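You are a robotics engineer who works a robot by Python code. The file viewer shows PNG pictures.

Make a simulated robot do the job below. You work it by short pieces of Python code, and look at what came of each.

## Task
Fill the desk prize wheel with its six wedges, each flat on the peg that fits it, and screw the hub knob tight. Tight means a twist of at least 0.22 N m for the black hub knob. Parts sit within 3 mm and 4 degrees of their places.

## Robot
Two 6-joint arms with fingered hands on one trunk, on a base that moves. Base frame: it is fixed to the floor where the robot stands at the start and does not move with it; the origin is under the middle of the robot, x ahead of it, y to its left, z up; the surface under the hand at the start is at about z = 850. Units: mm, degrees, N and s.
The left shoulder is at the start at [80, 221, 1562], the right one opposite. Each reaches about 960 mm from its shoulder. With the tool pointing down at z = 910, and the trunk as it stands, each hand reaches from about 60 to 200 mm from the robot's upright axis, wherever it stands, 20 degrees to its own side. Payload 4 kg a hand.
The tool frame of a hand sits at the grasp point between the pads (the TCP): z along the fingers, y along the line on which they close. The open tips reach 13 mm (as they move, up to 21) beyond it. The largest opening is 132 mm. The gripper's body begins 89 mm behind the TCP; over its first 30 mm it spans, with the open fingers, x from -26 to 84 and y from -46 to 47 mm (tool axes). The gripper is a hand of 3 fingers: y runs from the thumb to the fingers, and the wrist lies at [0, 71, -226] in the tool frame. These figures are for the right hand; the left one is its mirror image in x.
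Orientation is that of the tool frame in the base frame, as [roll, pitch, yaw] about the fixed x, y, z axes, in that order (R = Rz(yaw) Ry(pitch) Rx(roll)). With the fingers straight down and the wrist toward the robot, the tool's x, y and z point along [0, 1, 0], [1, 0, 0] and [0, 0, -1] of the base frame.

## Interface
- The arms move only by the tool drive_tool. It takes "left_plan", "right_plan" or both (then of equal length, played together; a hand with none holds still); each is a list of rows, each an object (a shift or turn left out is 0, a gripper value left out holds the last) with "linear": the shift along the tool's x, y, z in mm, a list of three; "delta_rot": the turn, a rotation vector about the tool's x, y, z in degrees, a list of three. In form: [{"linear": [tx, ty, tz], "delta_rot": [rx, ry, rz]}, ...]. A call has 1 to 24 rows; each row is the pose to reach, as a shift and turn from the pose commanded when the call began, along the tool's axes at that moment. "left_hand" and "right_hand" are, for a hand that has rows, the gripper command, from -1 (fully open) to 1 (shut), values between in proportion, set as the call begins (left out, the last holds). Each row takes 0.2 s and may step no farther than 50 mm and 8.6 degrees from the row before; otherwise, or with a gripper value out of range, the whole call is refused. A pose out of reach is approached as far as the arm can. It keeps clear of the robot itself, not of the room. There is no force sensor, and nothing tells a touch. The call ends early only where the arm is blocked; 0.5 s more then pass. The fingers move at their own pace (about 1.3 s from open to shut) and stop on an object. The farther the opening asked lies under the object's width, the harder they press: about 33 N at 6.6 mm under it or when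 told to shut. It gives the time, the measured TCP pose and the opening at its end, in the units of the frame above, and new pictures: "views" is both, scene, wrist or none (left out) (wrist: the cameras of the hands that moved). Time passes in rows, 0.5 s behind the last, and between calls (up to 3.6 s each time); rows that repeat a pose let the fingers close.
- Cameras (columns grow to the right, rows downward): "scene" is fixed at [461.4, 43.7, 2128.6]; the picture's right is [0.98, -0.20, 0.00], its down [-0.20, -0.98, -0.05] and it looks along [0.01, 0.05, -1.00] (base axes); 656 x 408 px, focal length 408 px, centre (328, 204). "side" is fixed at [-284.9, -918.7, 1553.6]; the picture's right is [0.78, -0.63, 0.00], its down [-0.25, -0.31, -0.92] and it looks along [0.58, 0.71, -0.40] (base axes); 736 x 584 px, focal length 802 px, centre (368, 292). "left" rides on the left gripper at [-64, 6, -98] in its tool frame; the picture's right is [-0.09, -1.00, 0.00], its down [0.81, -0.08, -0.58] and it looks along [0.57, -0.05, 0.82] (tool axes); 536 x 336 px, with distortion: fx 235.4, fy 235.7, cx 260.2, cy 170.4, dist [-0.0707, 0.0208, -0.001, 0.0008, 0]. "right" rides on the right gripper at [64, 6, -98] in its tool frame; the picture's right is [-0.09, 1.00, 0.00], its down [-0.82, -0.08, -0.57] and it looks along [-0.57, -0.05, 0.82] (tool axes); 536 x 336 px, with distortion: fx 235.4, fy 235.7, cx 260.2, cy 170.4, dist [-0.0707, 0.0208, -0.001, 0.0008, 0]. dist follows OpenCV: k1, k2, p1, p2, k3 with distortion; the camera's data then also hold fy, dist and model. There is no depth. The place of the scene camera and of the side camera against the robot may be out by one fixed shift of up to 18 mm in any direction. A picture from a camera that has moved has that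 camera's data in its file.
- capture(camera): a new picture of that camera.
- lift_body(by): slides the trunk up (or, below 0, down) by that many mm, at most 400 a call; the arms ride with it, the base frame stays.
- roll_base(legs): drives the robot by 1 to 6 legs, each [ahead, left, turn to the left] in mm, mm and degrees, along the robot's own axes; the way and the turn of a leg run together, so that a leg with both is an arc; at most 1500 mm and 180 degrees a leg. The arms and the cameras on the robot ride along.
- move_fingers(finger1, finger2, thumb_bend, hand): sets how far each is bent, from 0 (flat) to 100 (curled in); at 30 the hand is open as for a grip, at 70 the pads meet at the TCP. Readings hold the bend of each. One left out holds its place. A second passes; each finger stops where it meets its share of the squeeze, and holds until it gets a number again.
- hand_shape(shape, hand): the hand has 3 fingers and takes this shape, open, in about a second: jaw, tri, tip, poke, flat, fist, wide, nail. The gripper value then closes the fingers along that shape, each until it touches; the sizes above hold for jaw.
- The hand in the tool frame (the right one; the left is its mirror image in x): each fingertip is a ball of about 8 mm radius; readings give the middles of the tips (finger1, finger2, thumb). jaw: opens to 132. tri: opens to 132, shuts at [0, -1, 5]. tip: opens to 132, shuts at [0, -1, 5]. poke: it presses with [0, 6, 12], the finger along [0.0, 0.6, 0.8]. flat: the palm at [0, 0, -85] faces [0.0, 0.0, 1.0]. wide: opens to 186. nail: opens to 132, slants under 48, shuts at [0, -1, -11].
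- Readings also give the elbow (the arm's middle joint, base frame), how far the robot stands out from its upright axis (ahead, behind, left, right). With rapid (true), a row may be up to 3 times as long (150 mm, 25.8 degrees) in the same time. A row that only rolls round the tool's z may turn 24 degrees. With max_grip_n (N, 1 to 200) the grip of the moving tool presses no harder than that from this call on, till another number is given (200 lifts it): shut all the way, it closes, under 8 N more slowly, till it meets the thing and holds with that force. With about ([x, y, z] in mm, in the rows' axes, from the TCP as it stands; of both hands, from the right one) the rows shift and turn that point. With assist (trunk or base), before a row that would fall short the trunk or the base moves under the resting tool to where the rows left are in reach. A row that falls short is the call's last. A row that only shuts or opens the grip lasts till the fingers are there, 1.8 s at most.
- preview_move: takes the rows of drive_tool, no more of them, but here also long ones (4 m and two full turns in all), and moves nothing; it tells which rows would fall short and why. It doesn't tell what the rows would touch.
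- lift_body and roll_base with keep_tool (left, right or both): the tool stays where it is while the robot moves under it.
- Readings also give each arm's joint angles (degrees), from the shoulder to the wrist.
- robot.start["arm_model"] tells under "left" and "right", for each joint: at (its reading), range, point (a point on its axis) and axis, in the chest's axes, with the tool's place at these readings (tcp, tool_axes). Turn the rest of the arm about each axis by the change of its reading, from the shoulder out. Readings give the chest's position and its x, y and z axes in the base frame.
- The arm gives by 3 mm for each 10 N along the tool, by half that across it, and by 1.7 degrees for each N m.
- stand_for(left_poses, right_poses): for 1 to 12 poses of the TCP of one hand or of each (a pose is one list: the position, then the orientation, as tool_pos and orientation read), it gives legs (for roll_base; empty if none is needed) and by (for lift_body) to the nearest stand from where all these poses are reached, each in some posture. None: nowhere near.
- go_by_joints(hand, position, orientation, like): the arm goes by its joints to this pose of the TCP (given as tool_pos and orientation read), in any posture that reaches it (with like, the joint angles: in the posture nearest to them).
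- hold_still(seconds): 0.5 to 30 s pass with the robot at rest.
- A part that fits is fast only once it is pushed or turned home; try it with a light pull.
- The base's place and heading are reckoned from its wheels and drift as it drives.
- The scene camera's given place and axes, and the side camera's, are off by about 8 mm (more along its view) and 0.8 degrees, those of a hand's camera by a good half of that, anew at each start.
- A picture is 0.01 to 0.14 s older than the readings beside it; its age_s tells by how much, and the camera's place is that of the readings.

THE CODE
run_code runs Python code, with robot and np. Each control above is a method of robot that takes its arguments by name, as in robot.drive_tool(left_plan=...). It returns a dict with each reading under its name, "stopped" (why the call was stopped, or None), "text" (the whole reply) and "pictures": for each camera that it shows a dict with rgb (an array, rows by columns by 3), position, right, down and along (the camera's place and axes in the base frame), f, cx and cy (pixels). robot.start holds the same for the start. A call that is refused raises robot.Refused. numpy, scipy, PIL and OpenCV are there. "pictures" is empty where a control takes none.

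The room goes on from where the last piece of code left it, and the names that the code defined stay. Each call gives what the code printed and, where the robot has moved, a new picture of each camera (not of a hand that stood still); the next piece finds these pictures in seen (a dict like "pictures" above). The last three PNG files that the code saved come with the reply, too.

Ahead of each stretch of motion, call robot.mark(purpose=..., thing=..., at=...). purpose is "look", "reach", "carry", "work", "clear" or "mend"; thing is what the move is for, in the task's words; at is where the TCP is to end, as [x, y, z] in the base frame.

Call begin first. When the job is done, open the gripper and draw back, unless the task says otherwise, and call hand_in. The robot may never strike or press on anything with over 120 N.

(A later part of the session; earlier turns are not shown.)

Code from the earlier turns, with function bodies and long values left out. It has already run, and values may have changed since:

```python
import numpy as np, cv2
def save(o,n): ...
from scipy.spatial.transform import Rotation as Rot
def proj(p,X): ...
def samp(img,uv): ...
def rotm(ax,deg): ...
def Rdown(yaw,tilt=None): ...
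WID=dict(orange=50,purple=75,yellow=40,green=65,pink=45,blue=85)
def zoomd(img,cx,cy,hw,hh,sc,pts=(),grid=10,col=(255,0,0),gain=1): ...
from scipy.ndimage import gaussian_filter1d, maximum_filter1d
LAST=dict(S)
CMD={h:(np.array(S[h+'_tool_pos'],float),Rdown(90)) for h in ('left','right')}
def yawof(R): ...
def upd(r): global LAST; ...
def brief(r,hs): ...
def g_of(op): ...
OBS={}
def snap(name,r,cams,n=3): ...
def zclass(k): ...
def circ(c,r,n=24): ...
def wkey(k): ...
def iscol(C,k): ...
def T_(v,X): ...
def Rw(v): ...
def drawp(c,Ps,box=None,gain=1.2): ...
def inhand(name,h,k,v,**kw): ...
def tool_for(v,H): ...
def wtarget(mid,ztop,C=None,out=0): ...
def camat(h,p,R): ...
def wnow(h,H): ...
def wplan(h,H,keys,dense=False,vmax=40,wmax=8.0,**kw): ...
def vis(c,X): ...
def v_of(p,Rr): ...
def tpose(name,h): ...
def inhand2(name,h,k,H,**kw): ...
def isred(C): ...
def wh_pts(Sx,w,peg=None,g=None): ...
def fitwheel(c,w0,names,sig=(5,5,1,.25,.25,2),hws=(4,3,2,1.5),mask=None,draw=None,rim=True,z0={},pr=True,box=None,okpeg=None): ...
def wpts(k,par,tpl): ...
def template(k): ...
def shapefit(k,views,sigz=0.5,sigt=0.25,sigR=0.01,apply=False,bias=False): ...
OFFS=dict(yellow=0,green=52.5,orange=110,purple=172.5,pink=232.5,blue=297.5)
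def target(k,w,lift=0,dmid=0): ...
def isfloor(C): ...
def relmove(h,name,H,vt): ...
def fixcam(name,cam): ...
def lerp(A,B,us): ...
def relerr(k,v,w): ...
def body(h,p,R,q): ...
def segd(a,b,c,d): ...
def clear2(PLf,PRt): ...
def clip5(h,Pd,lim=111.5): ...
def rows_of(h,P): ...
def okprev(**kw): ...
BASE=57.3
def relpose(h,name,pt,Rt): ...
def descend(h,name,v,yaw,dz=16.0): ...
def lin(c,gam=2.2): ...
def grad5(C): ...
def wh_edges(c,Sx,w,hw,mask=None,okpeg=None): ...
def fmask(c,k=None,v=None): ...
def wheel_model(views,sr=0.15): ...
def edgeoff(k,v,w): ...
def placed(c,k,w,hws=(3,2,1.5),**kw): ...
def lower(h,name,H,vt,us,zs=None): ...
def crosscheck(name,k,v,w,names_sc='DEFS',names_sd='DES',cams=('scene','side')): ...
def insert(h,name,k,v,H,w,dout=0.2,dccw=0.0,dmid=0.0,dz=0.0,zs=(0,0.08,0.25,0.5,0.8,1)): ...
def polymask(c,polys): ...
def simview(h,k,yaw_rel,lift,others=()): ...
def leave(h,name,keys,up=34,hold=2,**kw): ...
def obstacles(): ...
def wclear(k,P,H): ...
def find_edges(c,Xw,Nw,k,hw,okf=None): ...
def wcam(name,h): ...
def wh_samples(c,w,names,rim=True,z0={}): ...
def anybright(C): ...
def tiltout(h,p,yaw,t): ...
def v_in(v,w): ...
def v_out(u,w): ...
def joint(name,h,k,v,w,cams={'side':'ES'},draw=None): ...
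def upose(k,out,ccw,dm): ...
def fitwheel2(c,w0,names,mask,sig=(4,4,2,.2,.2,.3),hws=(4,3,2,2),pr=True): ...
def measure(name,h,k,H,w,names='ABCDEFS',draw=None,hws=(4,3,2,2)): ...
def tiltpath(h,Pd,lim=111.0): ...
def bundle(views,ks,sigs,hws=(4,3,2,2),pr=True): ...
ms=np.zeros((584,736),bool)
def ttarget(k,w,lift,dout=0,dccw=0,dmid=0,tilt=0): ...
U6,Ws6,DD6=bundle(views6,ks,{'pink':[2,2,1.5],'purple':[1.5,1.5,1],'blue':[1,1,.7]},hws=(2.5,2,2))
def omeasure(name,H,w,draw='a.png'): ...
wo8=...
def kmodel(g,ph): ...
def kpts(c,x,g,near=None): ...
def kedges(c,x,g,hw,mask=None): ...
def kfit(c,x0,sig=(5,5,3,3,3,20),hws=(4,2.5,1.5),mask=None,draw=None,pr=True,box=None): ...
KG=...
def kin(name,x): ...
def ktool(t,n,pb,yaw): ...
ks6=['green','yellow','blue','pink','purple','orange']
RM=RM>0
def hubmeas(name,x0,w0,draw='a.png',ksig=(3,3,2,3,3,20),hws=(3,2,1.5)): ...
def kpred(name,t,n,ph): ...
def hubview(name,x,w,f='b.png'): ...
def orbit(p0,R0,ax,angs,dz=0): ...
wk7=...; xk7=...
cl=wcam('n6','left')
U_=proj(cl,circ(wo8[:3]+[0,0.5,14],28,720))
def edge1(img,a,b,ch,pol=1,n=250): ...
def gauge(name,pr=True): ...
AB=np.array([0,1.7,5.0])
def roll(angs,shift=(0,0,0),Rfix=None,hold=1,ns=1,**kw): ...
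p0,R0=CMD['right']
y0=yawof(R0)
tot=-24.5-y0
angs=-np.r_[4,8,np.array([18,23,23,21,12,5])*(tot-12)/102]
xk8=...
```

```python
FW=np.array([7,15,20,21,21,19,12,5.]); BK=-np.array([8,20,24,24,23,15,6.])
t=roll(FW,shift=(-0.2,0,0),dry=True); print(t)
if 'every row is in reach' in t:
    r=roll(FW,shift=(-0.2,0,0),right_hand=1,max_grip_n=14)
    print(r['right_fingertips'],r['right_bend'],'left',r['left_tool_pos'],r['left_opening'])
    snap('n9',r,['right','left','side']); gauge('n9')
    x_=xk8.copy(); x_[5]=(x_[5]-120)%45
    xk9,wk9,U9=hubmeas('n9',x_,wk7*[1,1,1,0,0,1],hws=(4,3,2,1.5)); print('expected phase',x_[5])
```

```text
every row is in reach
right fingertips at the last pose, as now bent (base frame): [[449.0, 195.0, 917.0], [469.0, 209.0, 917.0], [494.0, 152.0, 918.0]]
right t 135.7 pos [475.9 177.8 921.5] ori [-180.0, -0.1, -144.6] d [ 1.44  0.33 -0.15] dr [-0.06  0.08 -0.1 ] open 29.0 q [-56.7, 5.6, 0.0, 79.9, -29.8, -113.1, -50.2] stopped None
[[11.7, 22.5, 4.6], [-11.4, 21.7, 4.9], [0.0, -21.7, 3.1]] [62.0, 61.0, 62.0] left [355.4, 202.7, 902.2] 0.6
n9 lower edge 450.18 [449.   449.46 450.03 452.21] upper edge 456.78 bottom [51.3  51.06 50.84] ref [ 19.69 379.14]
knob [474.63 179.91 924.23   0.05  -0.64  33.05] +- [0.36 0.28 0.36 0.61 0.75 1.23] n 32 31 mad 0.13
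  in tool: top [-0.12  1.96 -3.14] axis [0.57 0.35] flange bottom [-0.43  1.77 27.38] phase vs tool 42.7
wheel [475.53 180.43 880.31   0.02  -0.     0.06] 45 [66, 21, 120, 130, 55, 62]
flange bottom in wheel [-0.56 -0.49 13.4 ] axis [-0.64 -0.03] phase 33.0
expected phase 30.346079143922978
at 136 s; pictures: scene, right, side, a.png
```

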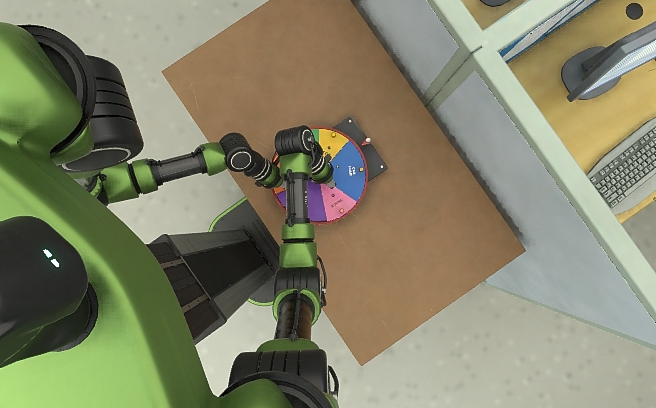

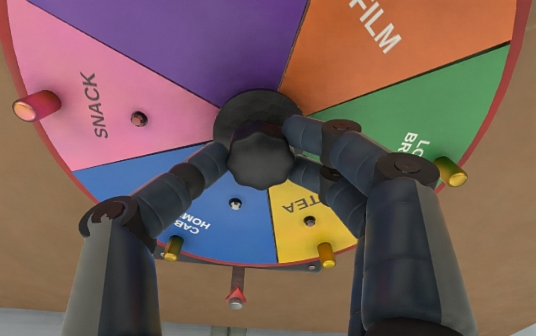

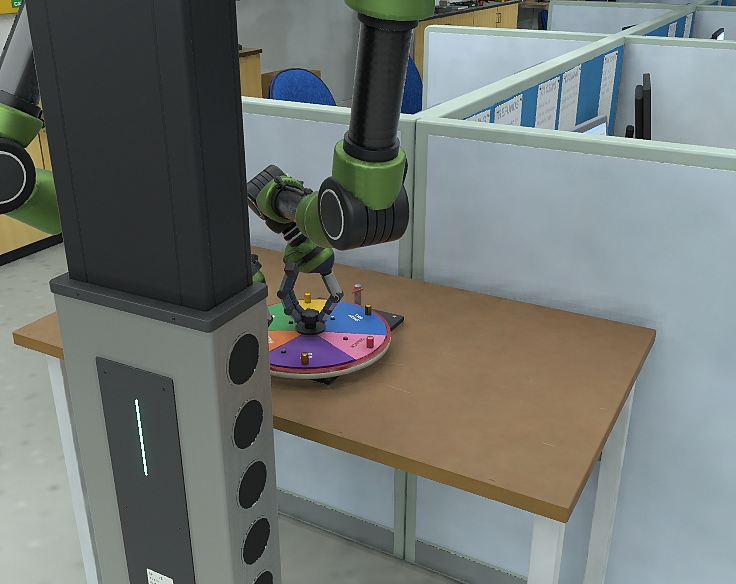

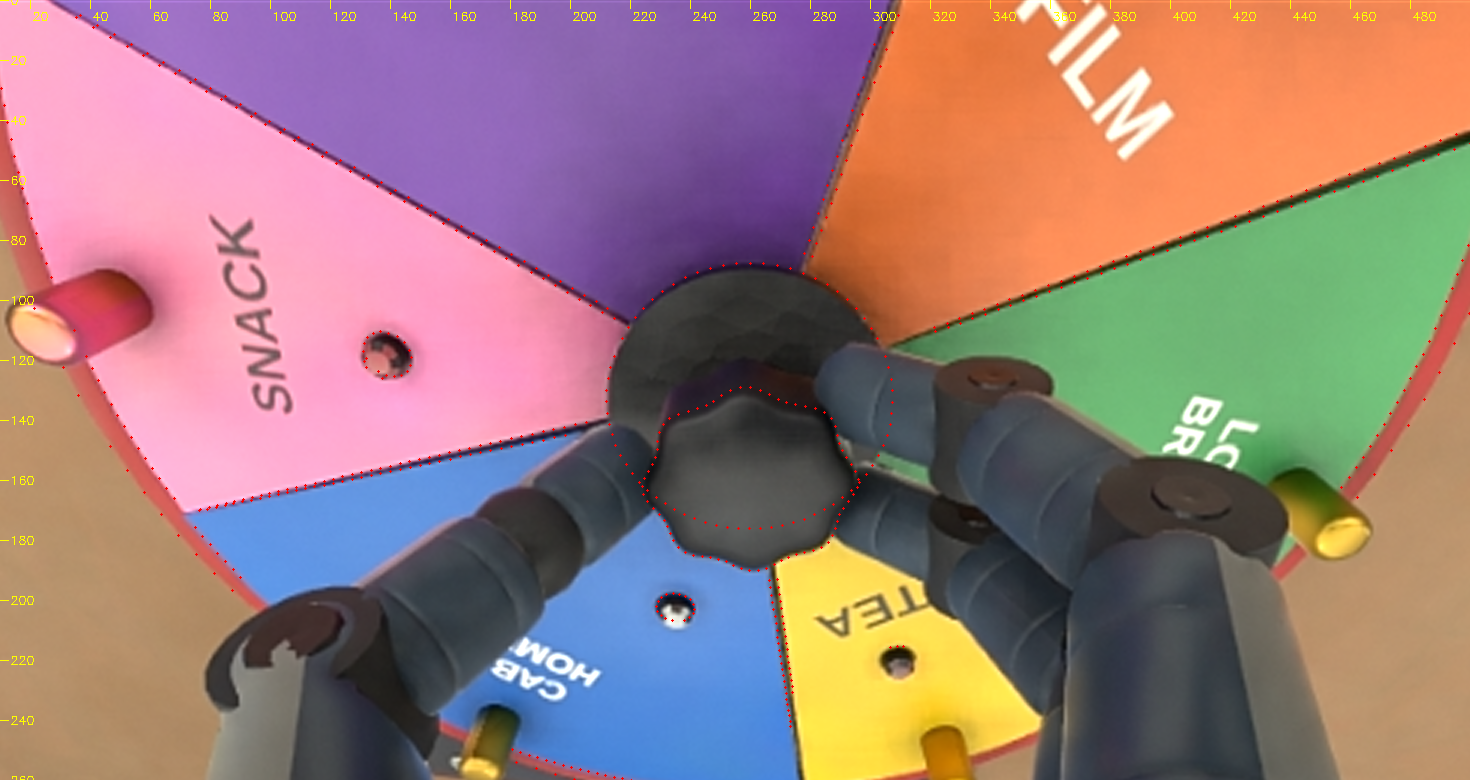

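```python
import io,contextlib
def quiet(f,*a,**k):
    with contextlib.redirect_stdout(io.StringIO()): return f(*a,**k)
def kphase(name,x0):
    c=wcam(name,'right'); c.pop('mask',None); mk=fmask(c); best=None
    for ph in (0,11,22,34):
        x=x0.copy(); x[5]=ph; x=kfit(c,x,sig=(2,2,1,.4,.4,20),mask=mk,hws=(4,2.5,1.5),pr=False)
        E,n,ok,near=kedges(c,x,KG,1.5,mk); e=((proj(c,kpts(c,x,KG,near)[0][ok])-E)*n).sum(1); sc=np.exp(-(e/0.4)**2).sum()
        if best is None or sc>best[0]: best=(sc,x)
    x=best[1]; x[5]%=45; return x
ST=dict(x=xk9.copy(),w=wk9.copy(),ph=33.0,i=2,log=[])
def look(name,r,draw=None):
    snap(name,r,['right','left','side'])
    x=kphase(name,ST['x']*[1,1,1,0,0,1]); x,w,U_=quiet(hubmeas,name,x,ST['w']*[1,1,1,0,0,1],draw=draw,ksig=(2,2,1,.4,.4,10),hws=(2,1.5))
    t,n=quiet(kin,name,x); g=gauge(name,False); ph=(x[5]-w[5])%45; h=x[2]-KG['d2']-w[2]
    ST.update(x=x,w=w,t=t,U=U_); ST['log'].append((name,ph,h,g,w[5]))
    print(name,'knob in tool',t,'phase %.1f height %.2f gauge %.2f %.2f wheel turn %.2f'%(ph,h,*g,w[5]),'| L',r['left_tool_pos'],r['left_opening'],'| R op',r['right_opening'],r['right_orientation'])
    return ph,h,g,w
def stroke(grip=14,dz=-0.45):
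    ST['i']+=1; i=ST['i']
    r=quiet(roll,BK,shift=(0,0,dz),right_hand=g_of(45))
    if r['stopped']: print(r['text']); return False
    ph0,h0,g0,w0=look('r%d'%i,r)
    e=ST['t']-[-0.4,1.7,-2.3]; e=np.where(np.abs(e)>0.6,np.clip(e*0.7,-1,1),0)
    r=quiet(roll,FW,shift=CMD['right'][1]@e,right_hand=1,max_grip_n=grip)
    if r['stopped']: print(r['text']); return False
    ph1,h1,g1,w1=look('f%d'%i,r,draw='a.png')
    lag=(ph1-ph0+120+22.5)%45-22.5; print('   stroke',i,'lag %.1f descent %.2f mm'%(lag,(g0[1]-g1[1])/1.9))
    return abs(lag)<7 and (g0[1]-g1[1])>0.45 and abs(w1[5])<1.0
for _ in range(3):
    if not stroke(): break
```

```text
r3 knob in tool [ 0.09 -0.08 -2.1 ] phase 32.7 height 13.07 gauge 450.23 456.84 wheel turn -0.02 | L [355.4, 202.6, 902.2] 0.5 | R op 44.6 [179.9, 0.0, -24.9]
f3 knob in tool [-0.04  1.37 -2.74] phase 4.9 height 12.60 gauge 449.55 456.04 wheel turn 0.11 | L [355.4, 202.7, 902.2] 0.5 | R op 28.0 [-180.0, -0.2, -144.7]
   stroke 3 lag 2.2 descent 0.42 mm
r4 knob in tool [ 1.44  1.87 -2.52] phase 4.9 height 12.73 gauge 449.38 456.09 wheel turn 0.08 | L [355.4, 202.6, 902.2] 0.5 | R op 44.3 [179.9, -0.1, -25.0]
f4 knob in tool [ 1.14  1.45 -2.75] phase 20.3 height 12.30 gauge 448.96 455.34 wheel turn 0.02 | L [355.4, 202.8, 902.2] 0.5 | R op 28.1 [179.9, 0.0, -144.8]
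   stroke 4 lag 0.4 descent 0.40 mm
r5 knob in tool [-1.18  1.21 -1.92] phase 19.7 height 12.29 gauge 448.71 455.27 wheel turn 0.10 | L [355.4, 202.6, 902.2] 0.5 | R op 45.1 [179.9, -0.2, -24.7]
f5 knob in tool [-0.67  1.6  -2.54] phase 36.3 height 12.07 gauge 448.22 454.50 wheel turn 0.02 | L [355.4, 202.7, 902.2] 0.5 | R op 27.9 [179.9, 0.0, -144.7]
   stroke 5 lag 1.6 descent 0.41 mm
at 155 s; pictures: scene, side, a.png
```

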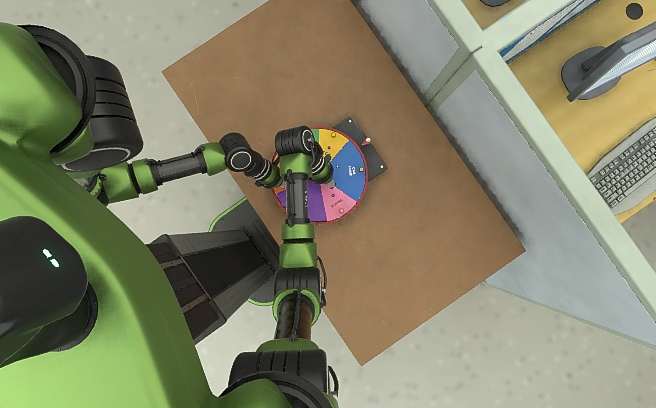

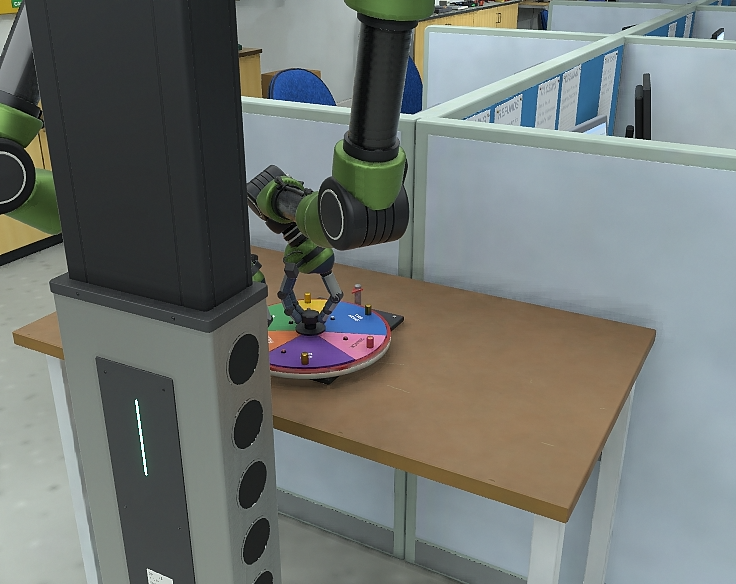

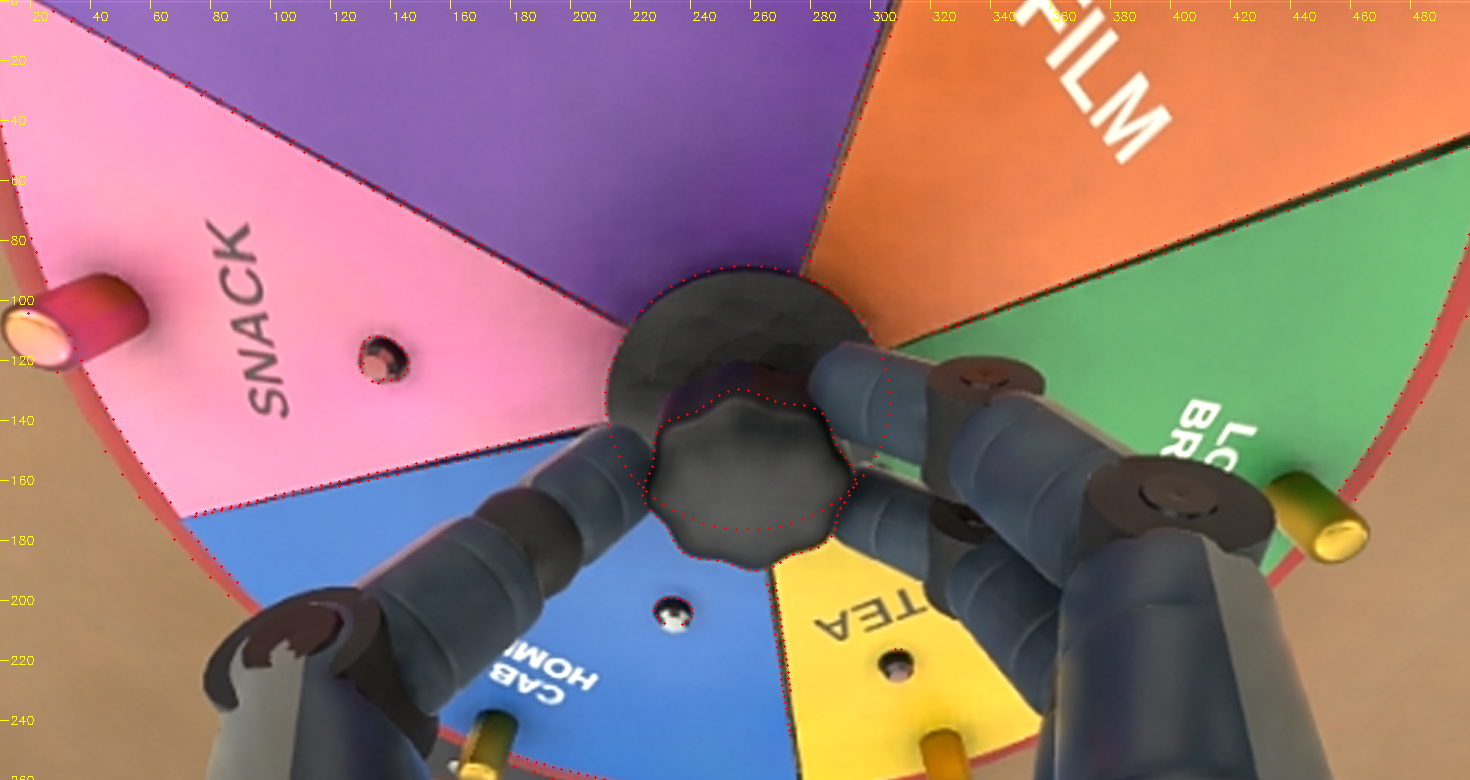

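```python
def stroke(grip=14,dz=-0.41,fw=None):
    ST['i']+=1; i=ST['i']
    r=quiet(roll,BK,shift=(0,0,dz),right_hand=g_of(45))
    if r['stopped']: print(r['text']); return False
    ph0,h0,g0,w0=look('r%d'%i,r)
    e=ST['t']-[-0.3,1.6,-2.3]; e=np.where(np.abs(e)>0.6,np.clip(e*0.35,-0.6,0.6),0)
    r=quiet(roll,FW,shift=CMD['right'][1]@e,right_hand=1,max_grip_n=grip)
    if r['stopped']: print(r['text']); return False
    ph1,h1,g1,w1=look('f%d'%i,r,draw='a.png')
    lag=(ph1-ph0+120+22.5)%45-22.5; print('   stroke',i,'lag %.1f descent %.2f mm'%(lag,(g0[1]-g1[1])/1.9))
    return abs(lag)<7 and (g0[1]-g1[1])>0.45 and abs(w1[5])<1.0
for _ in range(6):
    if not stroke(): break
hubview('f%d'%ST['i'],ST['x'],ST['w'])
```

```text
r6 knob in tool [-0.9   1.59 -2.51] phase 35.7 height 11.89 gauge 448.00 454.53 wheel turn 0.07 | L [355.5, 202.6, 902.2] 0.5 | R op 44.4 [179.9, -0.2, -24.8]
f6 knob in tool [-0.77  1.01 -2.73] phase 6.8 height 11.28 gauge 447.77 453.66 wheel turn 0.06 | L [355.3, 202.7, 902.2] 0.5 | R op 28.8 [-179.9, 0.3, -144.6]
   stroke 6 lag 1.1 descent 0.46 mm
r7 knob in tool [ 0.2   1.64 -2.81] phase 6.9 height 11.52 gauge 447.46 453.64 wheel turn 0.07 | L [355.4, 202.6, 902.2] 0.5 | R op 44.6 [-180.0, 0.0, -24.7]
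f7 knob in tool [-0.12  1.34 -2.93] phase 23.9 height 10.88 gauge 446.86 452.71 wheel turn 0.14 | L [355.4, 202.6, 902.2] 0.5 | R op 29.6 [180.0, 0.0, -144.5]
   stroke 7 lag 1.9 descent 0.49 mm
r8 knob in tool [-0.48  1.74 -2.24] phase 22.5 height 11.13 gauge 446.92 452.70 wheel turn 0.10 | L [355.4, 202.6, 902.2] 0.5 | R op 45.7 [-180.0, -0.1, -24.9]
f8 knob in tool [-0.42  1.32 -2.41] phase 40.7 height 10.64 gauge 446.16 452.00 wheel turn 0.15 | L [355.4, 202.6, 902.2] 0.5 | R op 29.2 [-179.9, 0.1, -144.4]
   stroke 8 lag 3.2 descent 0.37 mm
r9 knob in tool [-0.09  1.93 -2.23] phase 40.1 height 10.69 gauge 446.26 451.98 wheel turn 0.07 | L [355.4, 202.6, 902.2] 0.5 | R op 44.9 [-179.9, 0.0, -24.7]
f9 knob in tool [ 0.1   1.42 -2.59] phase 11.5 height 10.01 gauge 445.53 451.31 wheel turn 0.10 | L [355.4, 202.6, 902.1] 0.5 | R op 28.3 [180.0, 0.1, -144.8]
   stroke 9 lag 1.4 descent 0.35 mm
r10 knob in tool [-0.08  1.76 -2.6 ] phase 11.0 height 10.15 gauge 445.45 451.28 wheel turn 0.14 | L [355.4, 202.6, 902.1] 0.5 | R op 45.3 [-180.0, -0.1, -24.6]
f10 knob in tool [-0.13  0.83 -2.83] phase 27.2 height 9.72 gauge 444.91 450.51 wheel turn 0.19 | L [355.4, 202.7, 902.1] 0.5 | R op 29.3 [180.0, -0.2, -144.5]
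   stroke 10 lag 1.2 descent 0.41 mm
r11 knob in tool [-0.94  1.68 -2.09] phase 26.3 height 9.75 gauge 444.88 450.53 wheel turn 0.05 | L [355.4, 202.6, 902.1] 0.5 | R op 44.8 [179.9, -0.2, -24.6]
f11 knob in tool [ 0.18  1.19 -2.62] phase 43.2 height 9.30 gauge 444.30 449.59 wheel turn 0.18 | L [355.4, 202.6, 902.1] 0.5 | R op 28.5 [179.9, -0.1, -144.5]
   stroke 11 lag 1.9 descent 0.50 mm
at 195 s; pictures: scene, side, a.png, b.png
```

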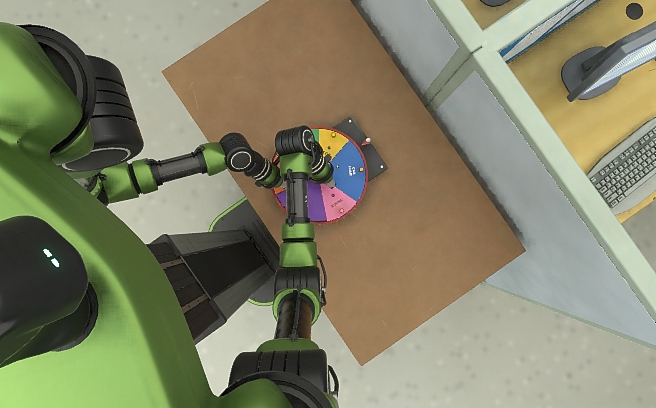

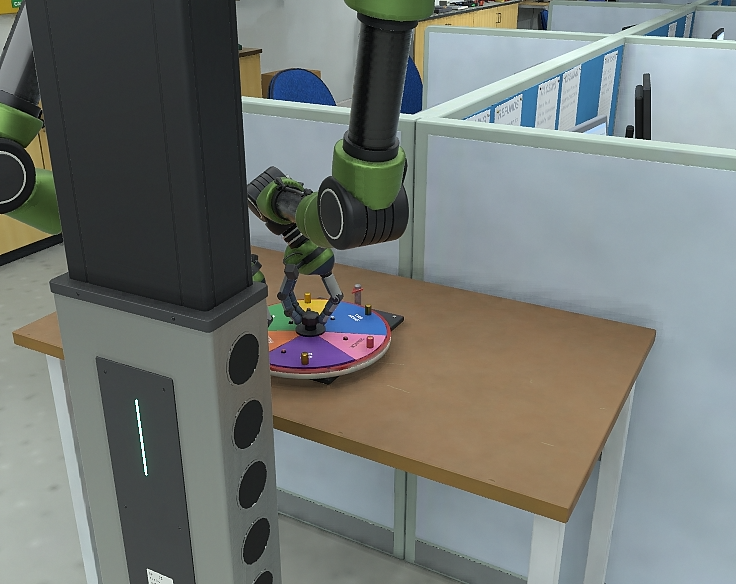

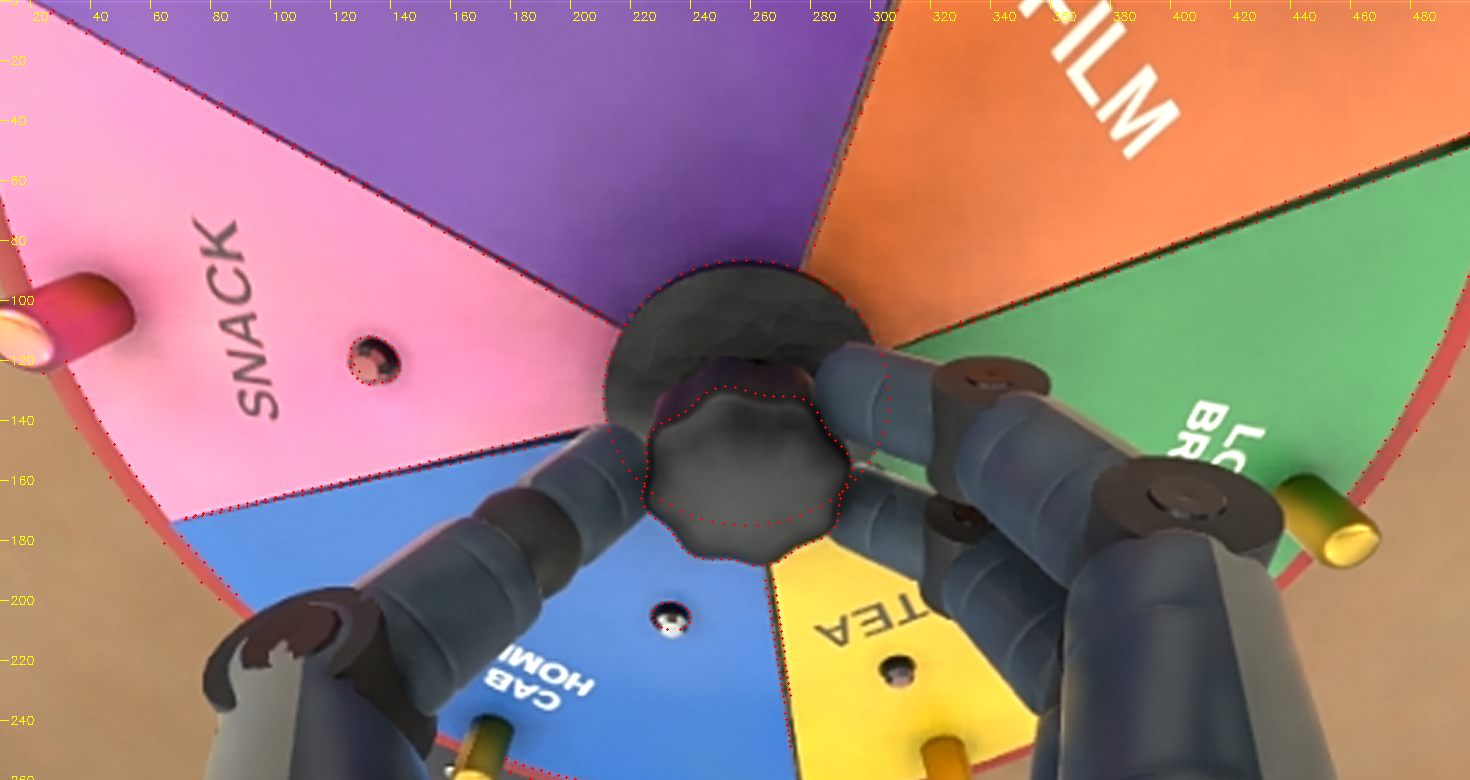

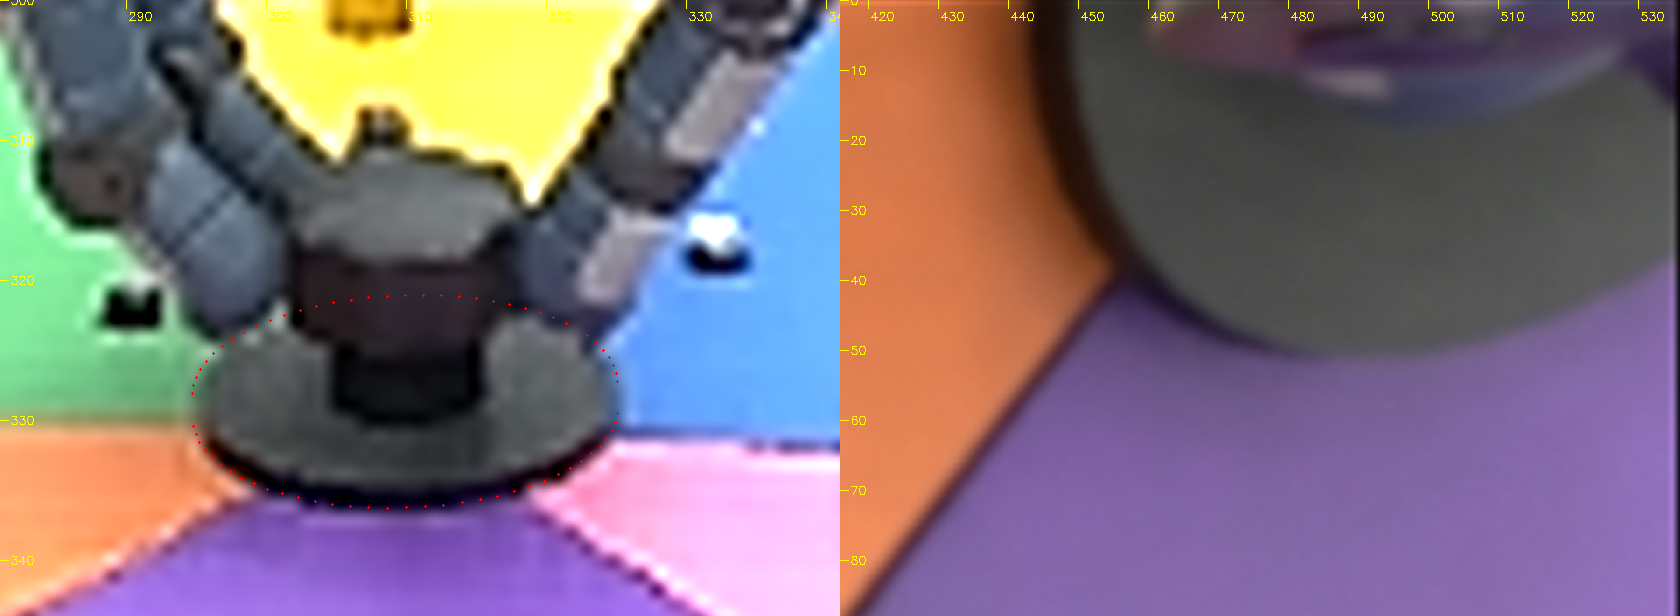

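```python
def rview(name):
    c=wcam(name,'right'); c.pop('mask',None); mk=fmask(c)
    x=kphase(name,ST['x']*[1,1,1,0,0,1]+[0,0,[l for l in ST['log'] if l[0]==name][0][2]-ST['log'][-1][2],0,0,0])
    km=np.zeros((336,536),np.uint8); cv2.fillConvexPoly(km,cv2.convexHull(proj(c,kpts(c,x,KG)[0]).astype(np.int32)),1)
    mk=mk|cv2.dilate(RM.astype(np.uint8),np.ones((3,31 if name[0]=='r' else 3)))>0
    return (c,np.r_[x[:2],880.3,0,0,0.1],'ABCDEF',mk|(cv2.dilate(km,np.ones((7,7)))>0),[2,2,2,.3,.3,.5],1)
vs=[rview(n_) for n_ in ('r10','f10','r11','f11')]
Ub,Wb,Db=bundle(vs,ks6,{k:[1.5,1.5,1] for k in ks6},hws=(3,2,1.5))
def offs(U_):
    for k in ks6:
        t=target(k,np.zeros(6)); K=wkey(k); w_=np.radians(WID[k]/2); rc=2/3*(140**3-19**3)/(140**2-19**2)*np.sin(w_)/w_
        Rn=rotm([0,0,1],BASE+OFFS[k]); d=lambda X:np.linalg.norm(T_(U_[k],np.array(X))[:2]-(Rn@np.array(X))[:2])
        print(k,'offset at apex %.2f, centroid %.2f, hole %.2f, pin %.2f; turn %.2f'%(d([0,0,0.]),d([rc,0,0.]),d(K['hole']),d([128,0,0.]),(U_[k][5]-BASE-OFFS[k]+180)%360-180))
offs(Ub)
c=vs[2][0]; save(np.vstack([np.hstack([zoomd(vs[2][0],353,22,20,16,14,gain=1.5),zoomd(vs[2][0],176,52,20,16,14,gain=1.5),zoomd(vs[2][0],116,128,20,16,14,gain=1.5)]),np.hstack([zoomd(wcam('f11','left'),394,172,20,16,14,gain=1.5),zoomd(vs[3][0],134,120,20,16,14,gain=1.5),zoomd(vs[3][0],233,206,20,16,14,gain=1.5)])]),'a.png')
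```

```text
w [475.21 179.77 879.66   0.17   0.08   0.13] 48 [75, 114, 77, 75, 59, 41]
w [475.63 179.83 880.63   0.    -0.16   0.16] 47 [64, 17, 117, 122, 51, 60]
w [474.63 180.11 880.12   0.14   0.01   0.05] 49 [76, 113, 79, 75, 63, 42]
w [476.2  180.29 880.84   0.01  -0.09   0.15] 45 [64, 17, 115, 122, 54, 60]
green  hole-peg [-0.4   1.17] (out 1.23, ccw -0.02) underside: hole 0.0 [0. 0. 0.] dmid -0.38 tilt [0. 0.] origin [-0.7   1.11] corner r [141.24 140.93]
   gap to sector line: cw side inner/outer 1.55 0.75 | ccw side 1.33 2.13
yellow  hole-peg [0.24 0.44] (out 0.50, ccw 0.04) underside: hole 0.0 [0. 0. 0.] dmid 0.21 tilt [0. 0.] origin [0.5  0.26] corner r [140.37 140.56]
   gap to sector line: cw side inner/outer 0.73 1.17 | ccw side 1.11 0.67
blue  hole-peg [ 0.71 -0.02] (out 0.71, ccw 0.04) underside: hole 0.0 [0. 0. 0.] dmid 0.31 tilt [0. 0.] origin [ 0.84 -0.38] corner r [140.44 140.86]
   gap to sector line: cw side inner/outer 1.22 1.88 | ccw side 1.46 0.80
pink  hole-peg [ 0.68 -0.03] (out 0.26, ccw 0.63) underside: hole 0.0 [0. 0. 0.] dmid 1.13 tilt [0. 0.] origin [-0.58 -0.49] corner r [139.97 140.51]
   gap to sector line: cw side inner/outer 0.58 2.96 | ccw side 1.13 -1.26
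purple  hole-peg [0.49 0.9 ] (out -1.01, ccw -0.21) underside: hole 0.0 [0. 0. 0.] dmid 1.48 tilt [0. 0.] origin [-0.56  2.53] corner r [137.49 139.96]
   gap to sector line: cw side inner/outer -1.34 1.78 | ccw side 0.93 -2.19
orange  hole-peg [-0.03  1.33] (out 0.32, ccw -1.29) underside: hole 0.0 [0. 0. 0.] dmid 0.40 tilt [0. 0.] origin [-0.22  2.07] corner r [139.79 141.44]
   gap to sector line: cw side inner/outer -0.62 0.22 | ccw side 2.69 1.85
green offset at apex 1.31, centroid 1.32, hole 1.24, pin 1.40; turn -0.38
yellow offset at apex 0.57, centroid 0.50, hole 0.49, pin 0.53; turn 0.21
blue offset at apex 0.92, centroid 0.89, hole 0.77, pin 0.96; turn 0.31
pink offset at apex 0.76, centroid 1.14, hole 0.78, pin 1.84; turn 1.13
purple offset at apex 2.59, centroid 1.61, hole 0.58, pin 2.04; turn 1.48
orange offset at apex 2.08, centroid 1.49, hole 1.34, pin 1.27; turn 0.40
at 195 s; pictures: a.png
```

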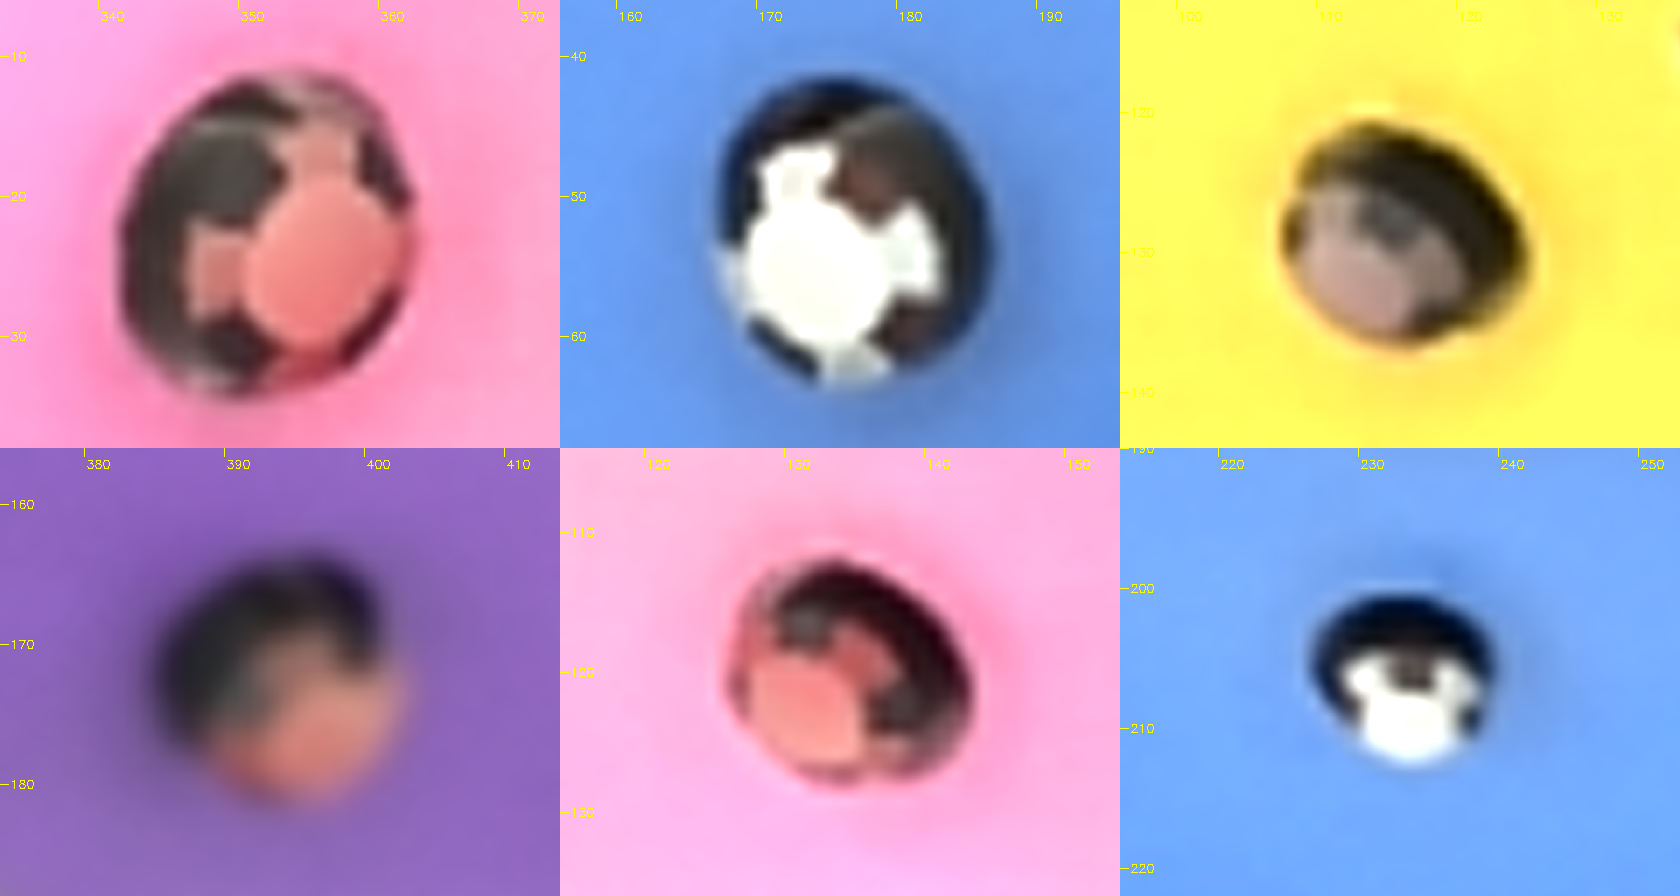

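```python
for _ in range(4):
    ok=stroke()
    if not ok: break
print(ok,LAST['right_fingertips'],LAST['left_fingertips'],LAST['left_orientation'])
hubview('f%d'%ST['i'],ST['x'],ST['w'])
```

```text
r12 knob in tool [ 0.34  1.87 -1.9 ] phase 42.8 height 9.41 gauge 444.35 449.67 wheel turn 0.01 | L [355.4, 202.6, 902.1] 0.5 | R op 45.2 [-179.9, 0.0, -24.7]
f12 knob in tool [ 0.23  1.46 -1.97] phase 13.6 height 8.78 gauge 443.76 448.89 wheel turn 0.12 | L [355.4, 202.6, 902.1] 0.5 | R op 28.2 [179.9, -0.1, -144.7]
   stroke 12 lag 0.8 descent 0.41 mm
r13 knob in tool [-0.48  0.49 -2.07] phase 13.5 height 8.87 gauge 443.79 448.65 wheel turn 0.04 | L [355.4, 202.5, 902.1] 0.5 | R op 45.0 [179.7, -0.2, -24.8]
f13 knob in tool [-4.6   2.04 -2.15] phase 38.7 height 8.70 gauge 443.08 447.99 wheel turn 0.15 | L [355.3, 202.4, 902.2] 0.5 | R op 27.3 [-179.9, -0.1, -144.1]
   stroke 13 lag 10.1 descent 0.35 mm
False [[12.0, 17.2, 3.2], [-11.8, 24.9, 5.8], [-0.1, -21.3, 3.3]] [[-12.5, 9.9, 4.4], [12.1, 3.7, 3.1], [-0.8, -6.6, 2.7]] [-179.4, 6.5, -144.1]
at 209 s; pictures: scene, right, side, a.png, b.png
```

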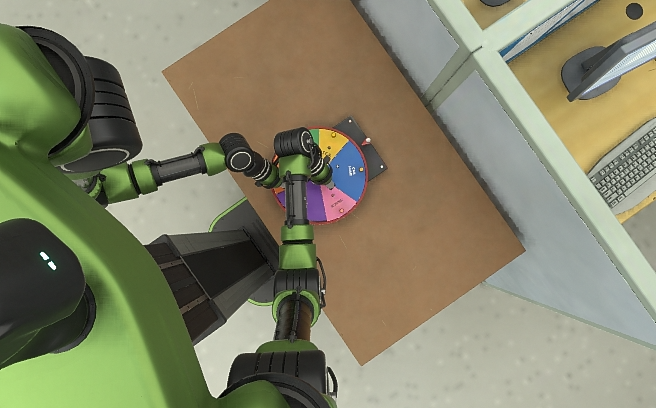

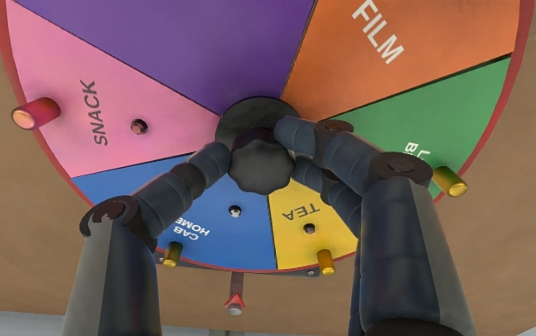

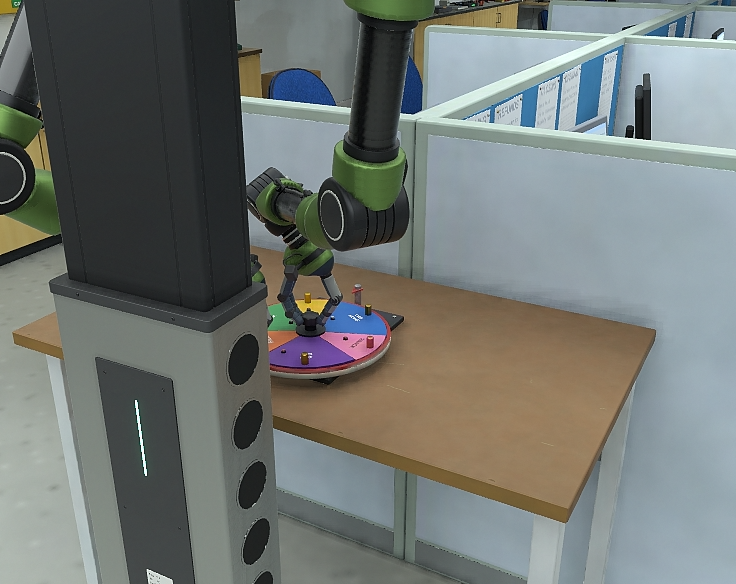

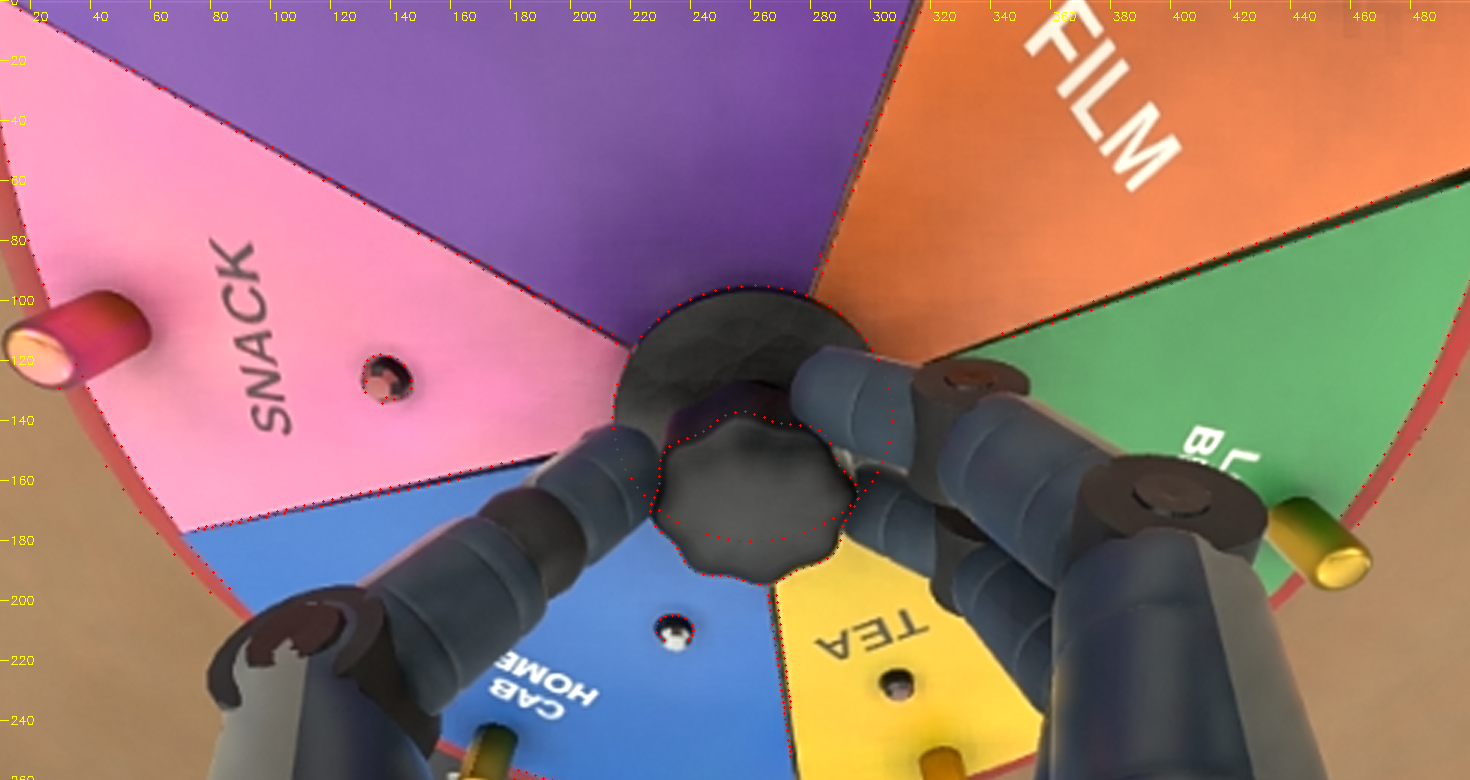

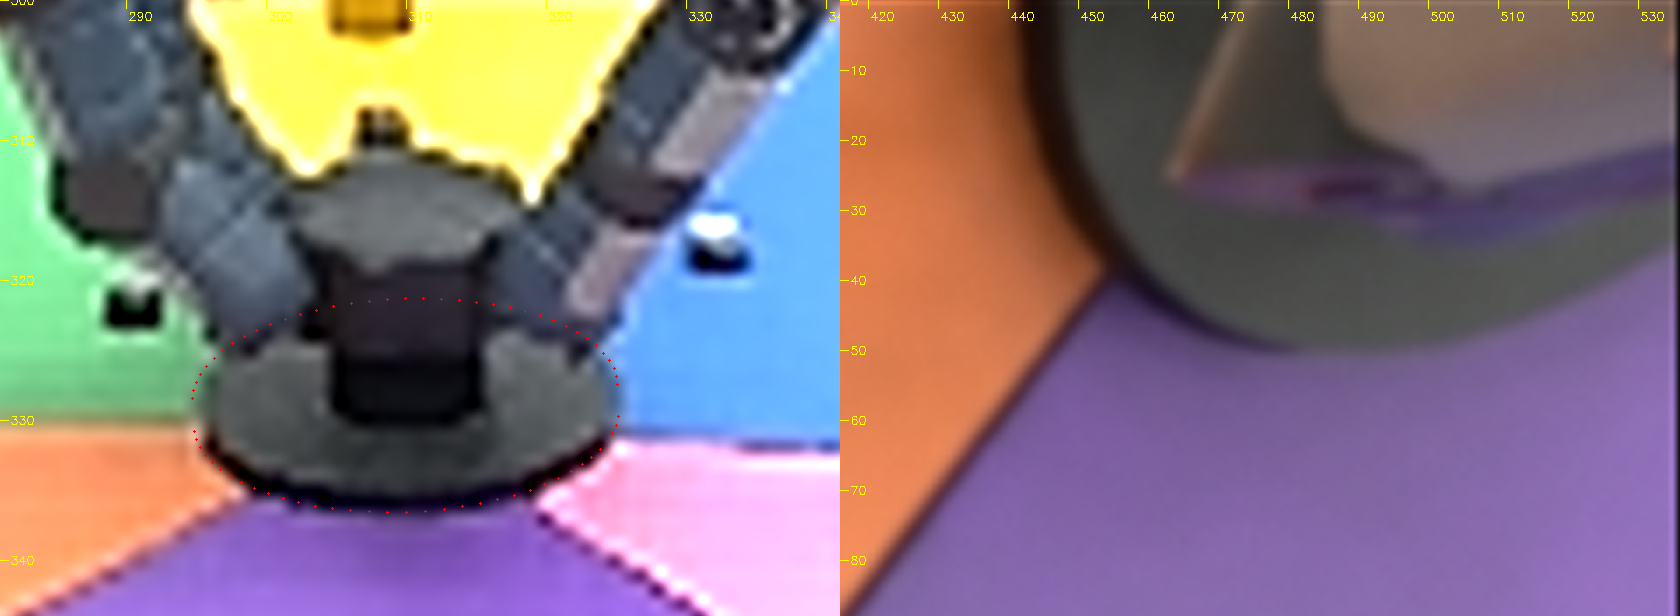

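```python
for n_ in ('f9','f10','f11','f12','f13'):
    r_=OBS[n_]['r']; print(n_,r_['right_tool_pos'],tpose(n_,'right')[0].round(1),OBS[n_]['cmd']['right'][0].round(1),r_['right_orientation'],r_['right_joint angles'],r_['right_bend'],r_['left_tool_pos'],r_['left_orientation'],r_['left_bend'],r_['chest position'])
print(ST['w'],ST['x'])
def sidefit(name):
    cs=fixcam(name,'side'); cs['gam']=1.4; mk=ms.copy(); mk[280:338,280:335]=True
    U_,W_,D_=bundle([(cs,Ws6[2],'ABCDE',mk,[3,3,.1,.05,.05,2],1)],ks6,{k:[.1,.1,.05] for k in ks6},hws=(1.5,1.5,1.2),pr=False); print(name,'side wheel',W_[0])
for n_ in ('n7','f11','f12','f13'): sidefit(n_)
a=fixcam('f12','side')['rgb']; b=fixcam('f13','side')['rgb']
d=np.clip(128+3*(b*a.mean()/b.mean()-a),0,255)
al=wcam('f12','left')['rgb']; bl=wcam('f13','left')['rgb']; dl=np.clip(128+3*(bl*al.mean()/bl.mean()-al),0,255)
save(zoomd(d,340,335,80,55,9),'a.png'); save(zoomd(dl,350,120,186,120,4),'b.png')
```

```text
f9 [476.9, 177.0, 918.2] [476.8 178.4 917.2] [475.1 178.3 918.7] [180.0, 0.1, -144.8] [-56.6, 5.6, 0.0, 79.4, -29.6, -112.6, -49.8] [62.0, 62.0, 61.0] [355.4, 202.6, 902.1] [-179.5, 6.3, -144.2] [69.0, 72.0, 72.0] [203.3, 0.2, 1580.0]
f10 [476.5, 177.8, 917.7] [475.6 179.2 918. ] [475.1 178.3 918.3] [180.0, -0.2, -144.5] [-56.6, 5.8, 0.0, 79.1, -29.5, -112.5, -50.1] [62.0, 62.0, 61.0] [355.4, 202.7, 902.1] [-179.5, 6.3, -144.2] [69.0, 72.0, 72.0] [204.7, 0.3, 1579.6]
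f11 [476.3, 178.8, 918.3] [476.7 179.5 918. ] [474.9 178.4 917.8] [179.9, -0.1, -144.5] [-56.6, 5.8, 0.0, 79.1, -29.5, -112.4, -50.0] [62.0, 62.0, 61.0] [355.4, 202.6, 902.1] [-179.5, 6.3, -144.2] [69.0, 72.0, 72.0] [203.3, -0.3, 1580.3]
f12 [476.5, 177.3, 917.2] [476.2 178.3 917.7] [475.1 178.3 917.4] [179.9, -0.1, -144.7] [-56.5, 5.7, 0.0, 79.2, -29.5, -112.5, -50.0] [62.0, 62.0, 61.0] [355.4, 202.6, 902.1] [-179.5, 6.3, -144.2] [69.0, 72.0, 72.0] [203.7, 0.0, 1581.0]
f13 [473.1, 175.1, 917.1] [473.1 175.6 917.5] [475.3 178.6 917. ] [-179.9, -0.1, -144.1] [-56.9, 5.3, 0.0, 79.5, -29.7, -112.4, -50.2] [65.0, 60.0, 62.0] [355.3, 202.4, 902.2] [-179.4, 6.5, -144.1] [69.0, 72.0, 72.0] [200.9, -1.7, 1581.5]
[476.38 180.24 880.45  -0.06  -0.14   0.15] [475.61 179.97 919.67  -0.02  -0.37  38.82]
n7 side wheel [475.95 181.36 880.62   0.06  -0.05   0.38]
f11 side wheel [476.06 181.5  880.62   0.07  -0.05   0.32]
f12 side wheel [476.02 181.46 880.62   0.06  -0.05   0.33]
f13 side wheel [475.98 181.43 880.62   0.06  -0.05   0.32]
at 209 s; pictures: a.png, b.png
```

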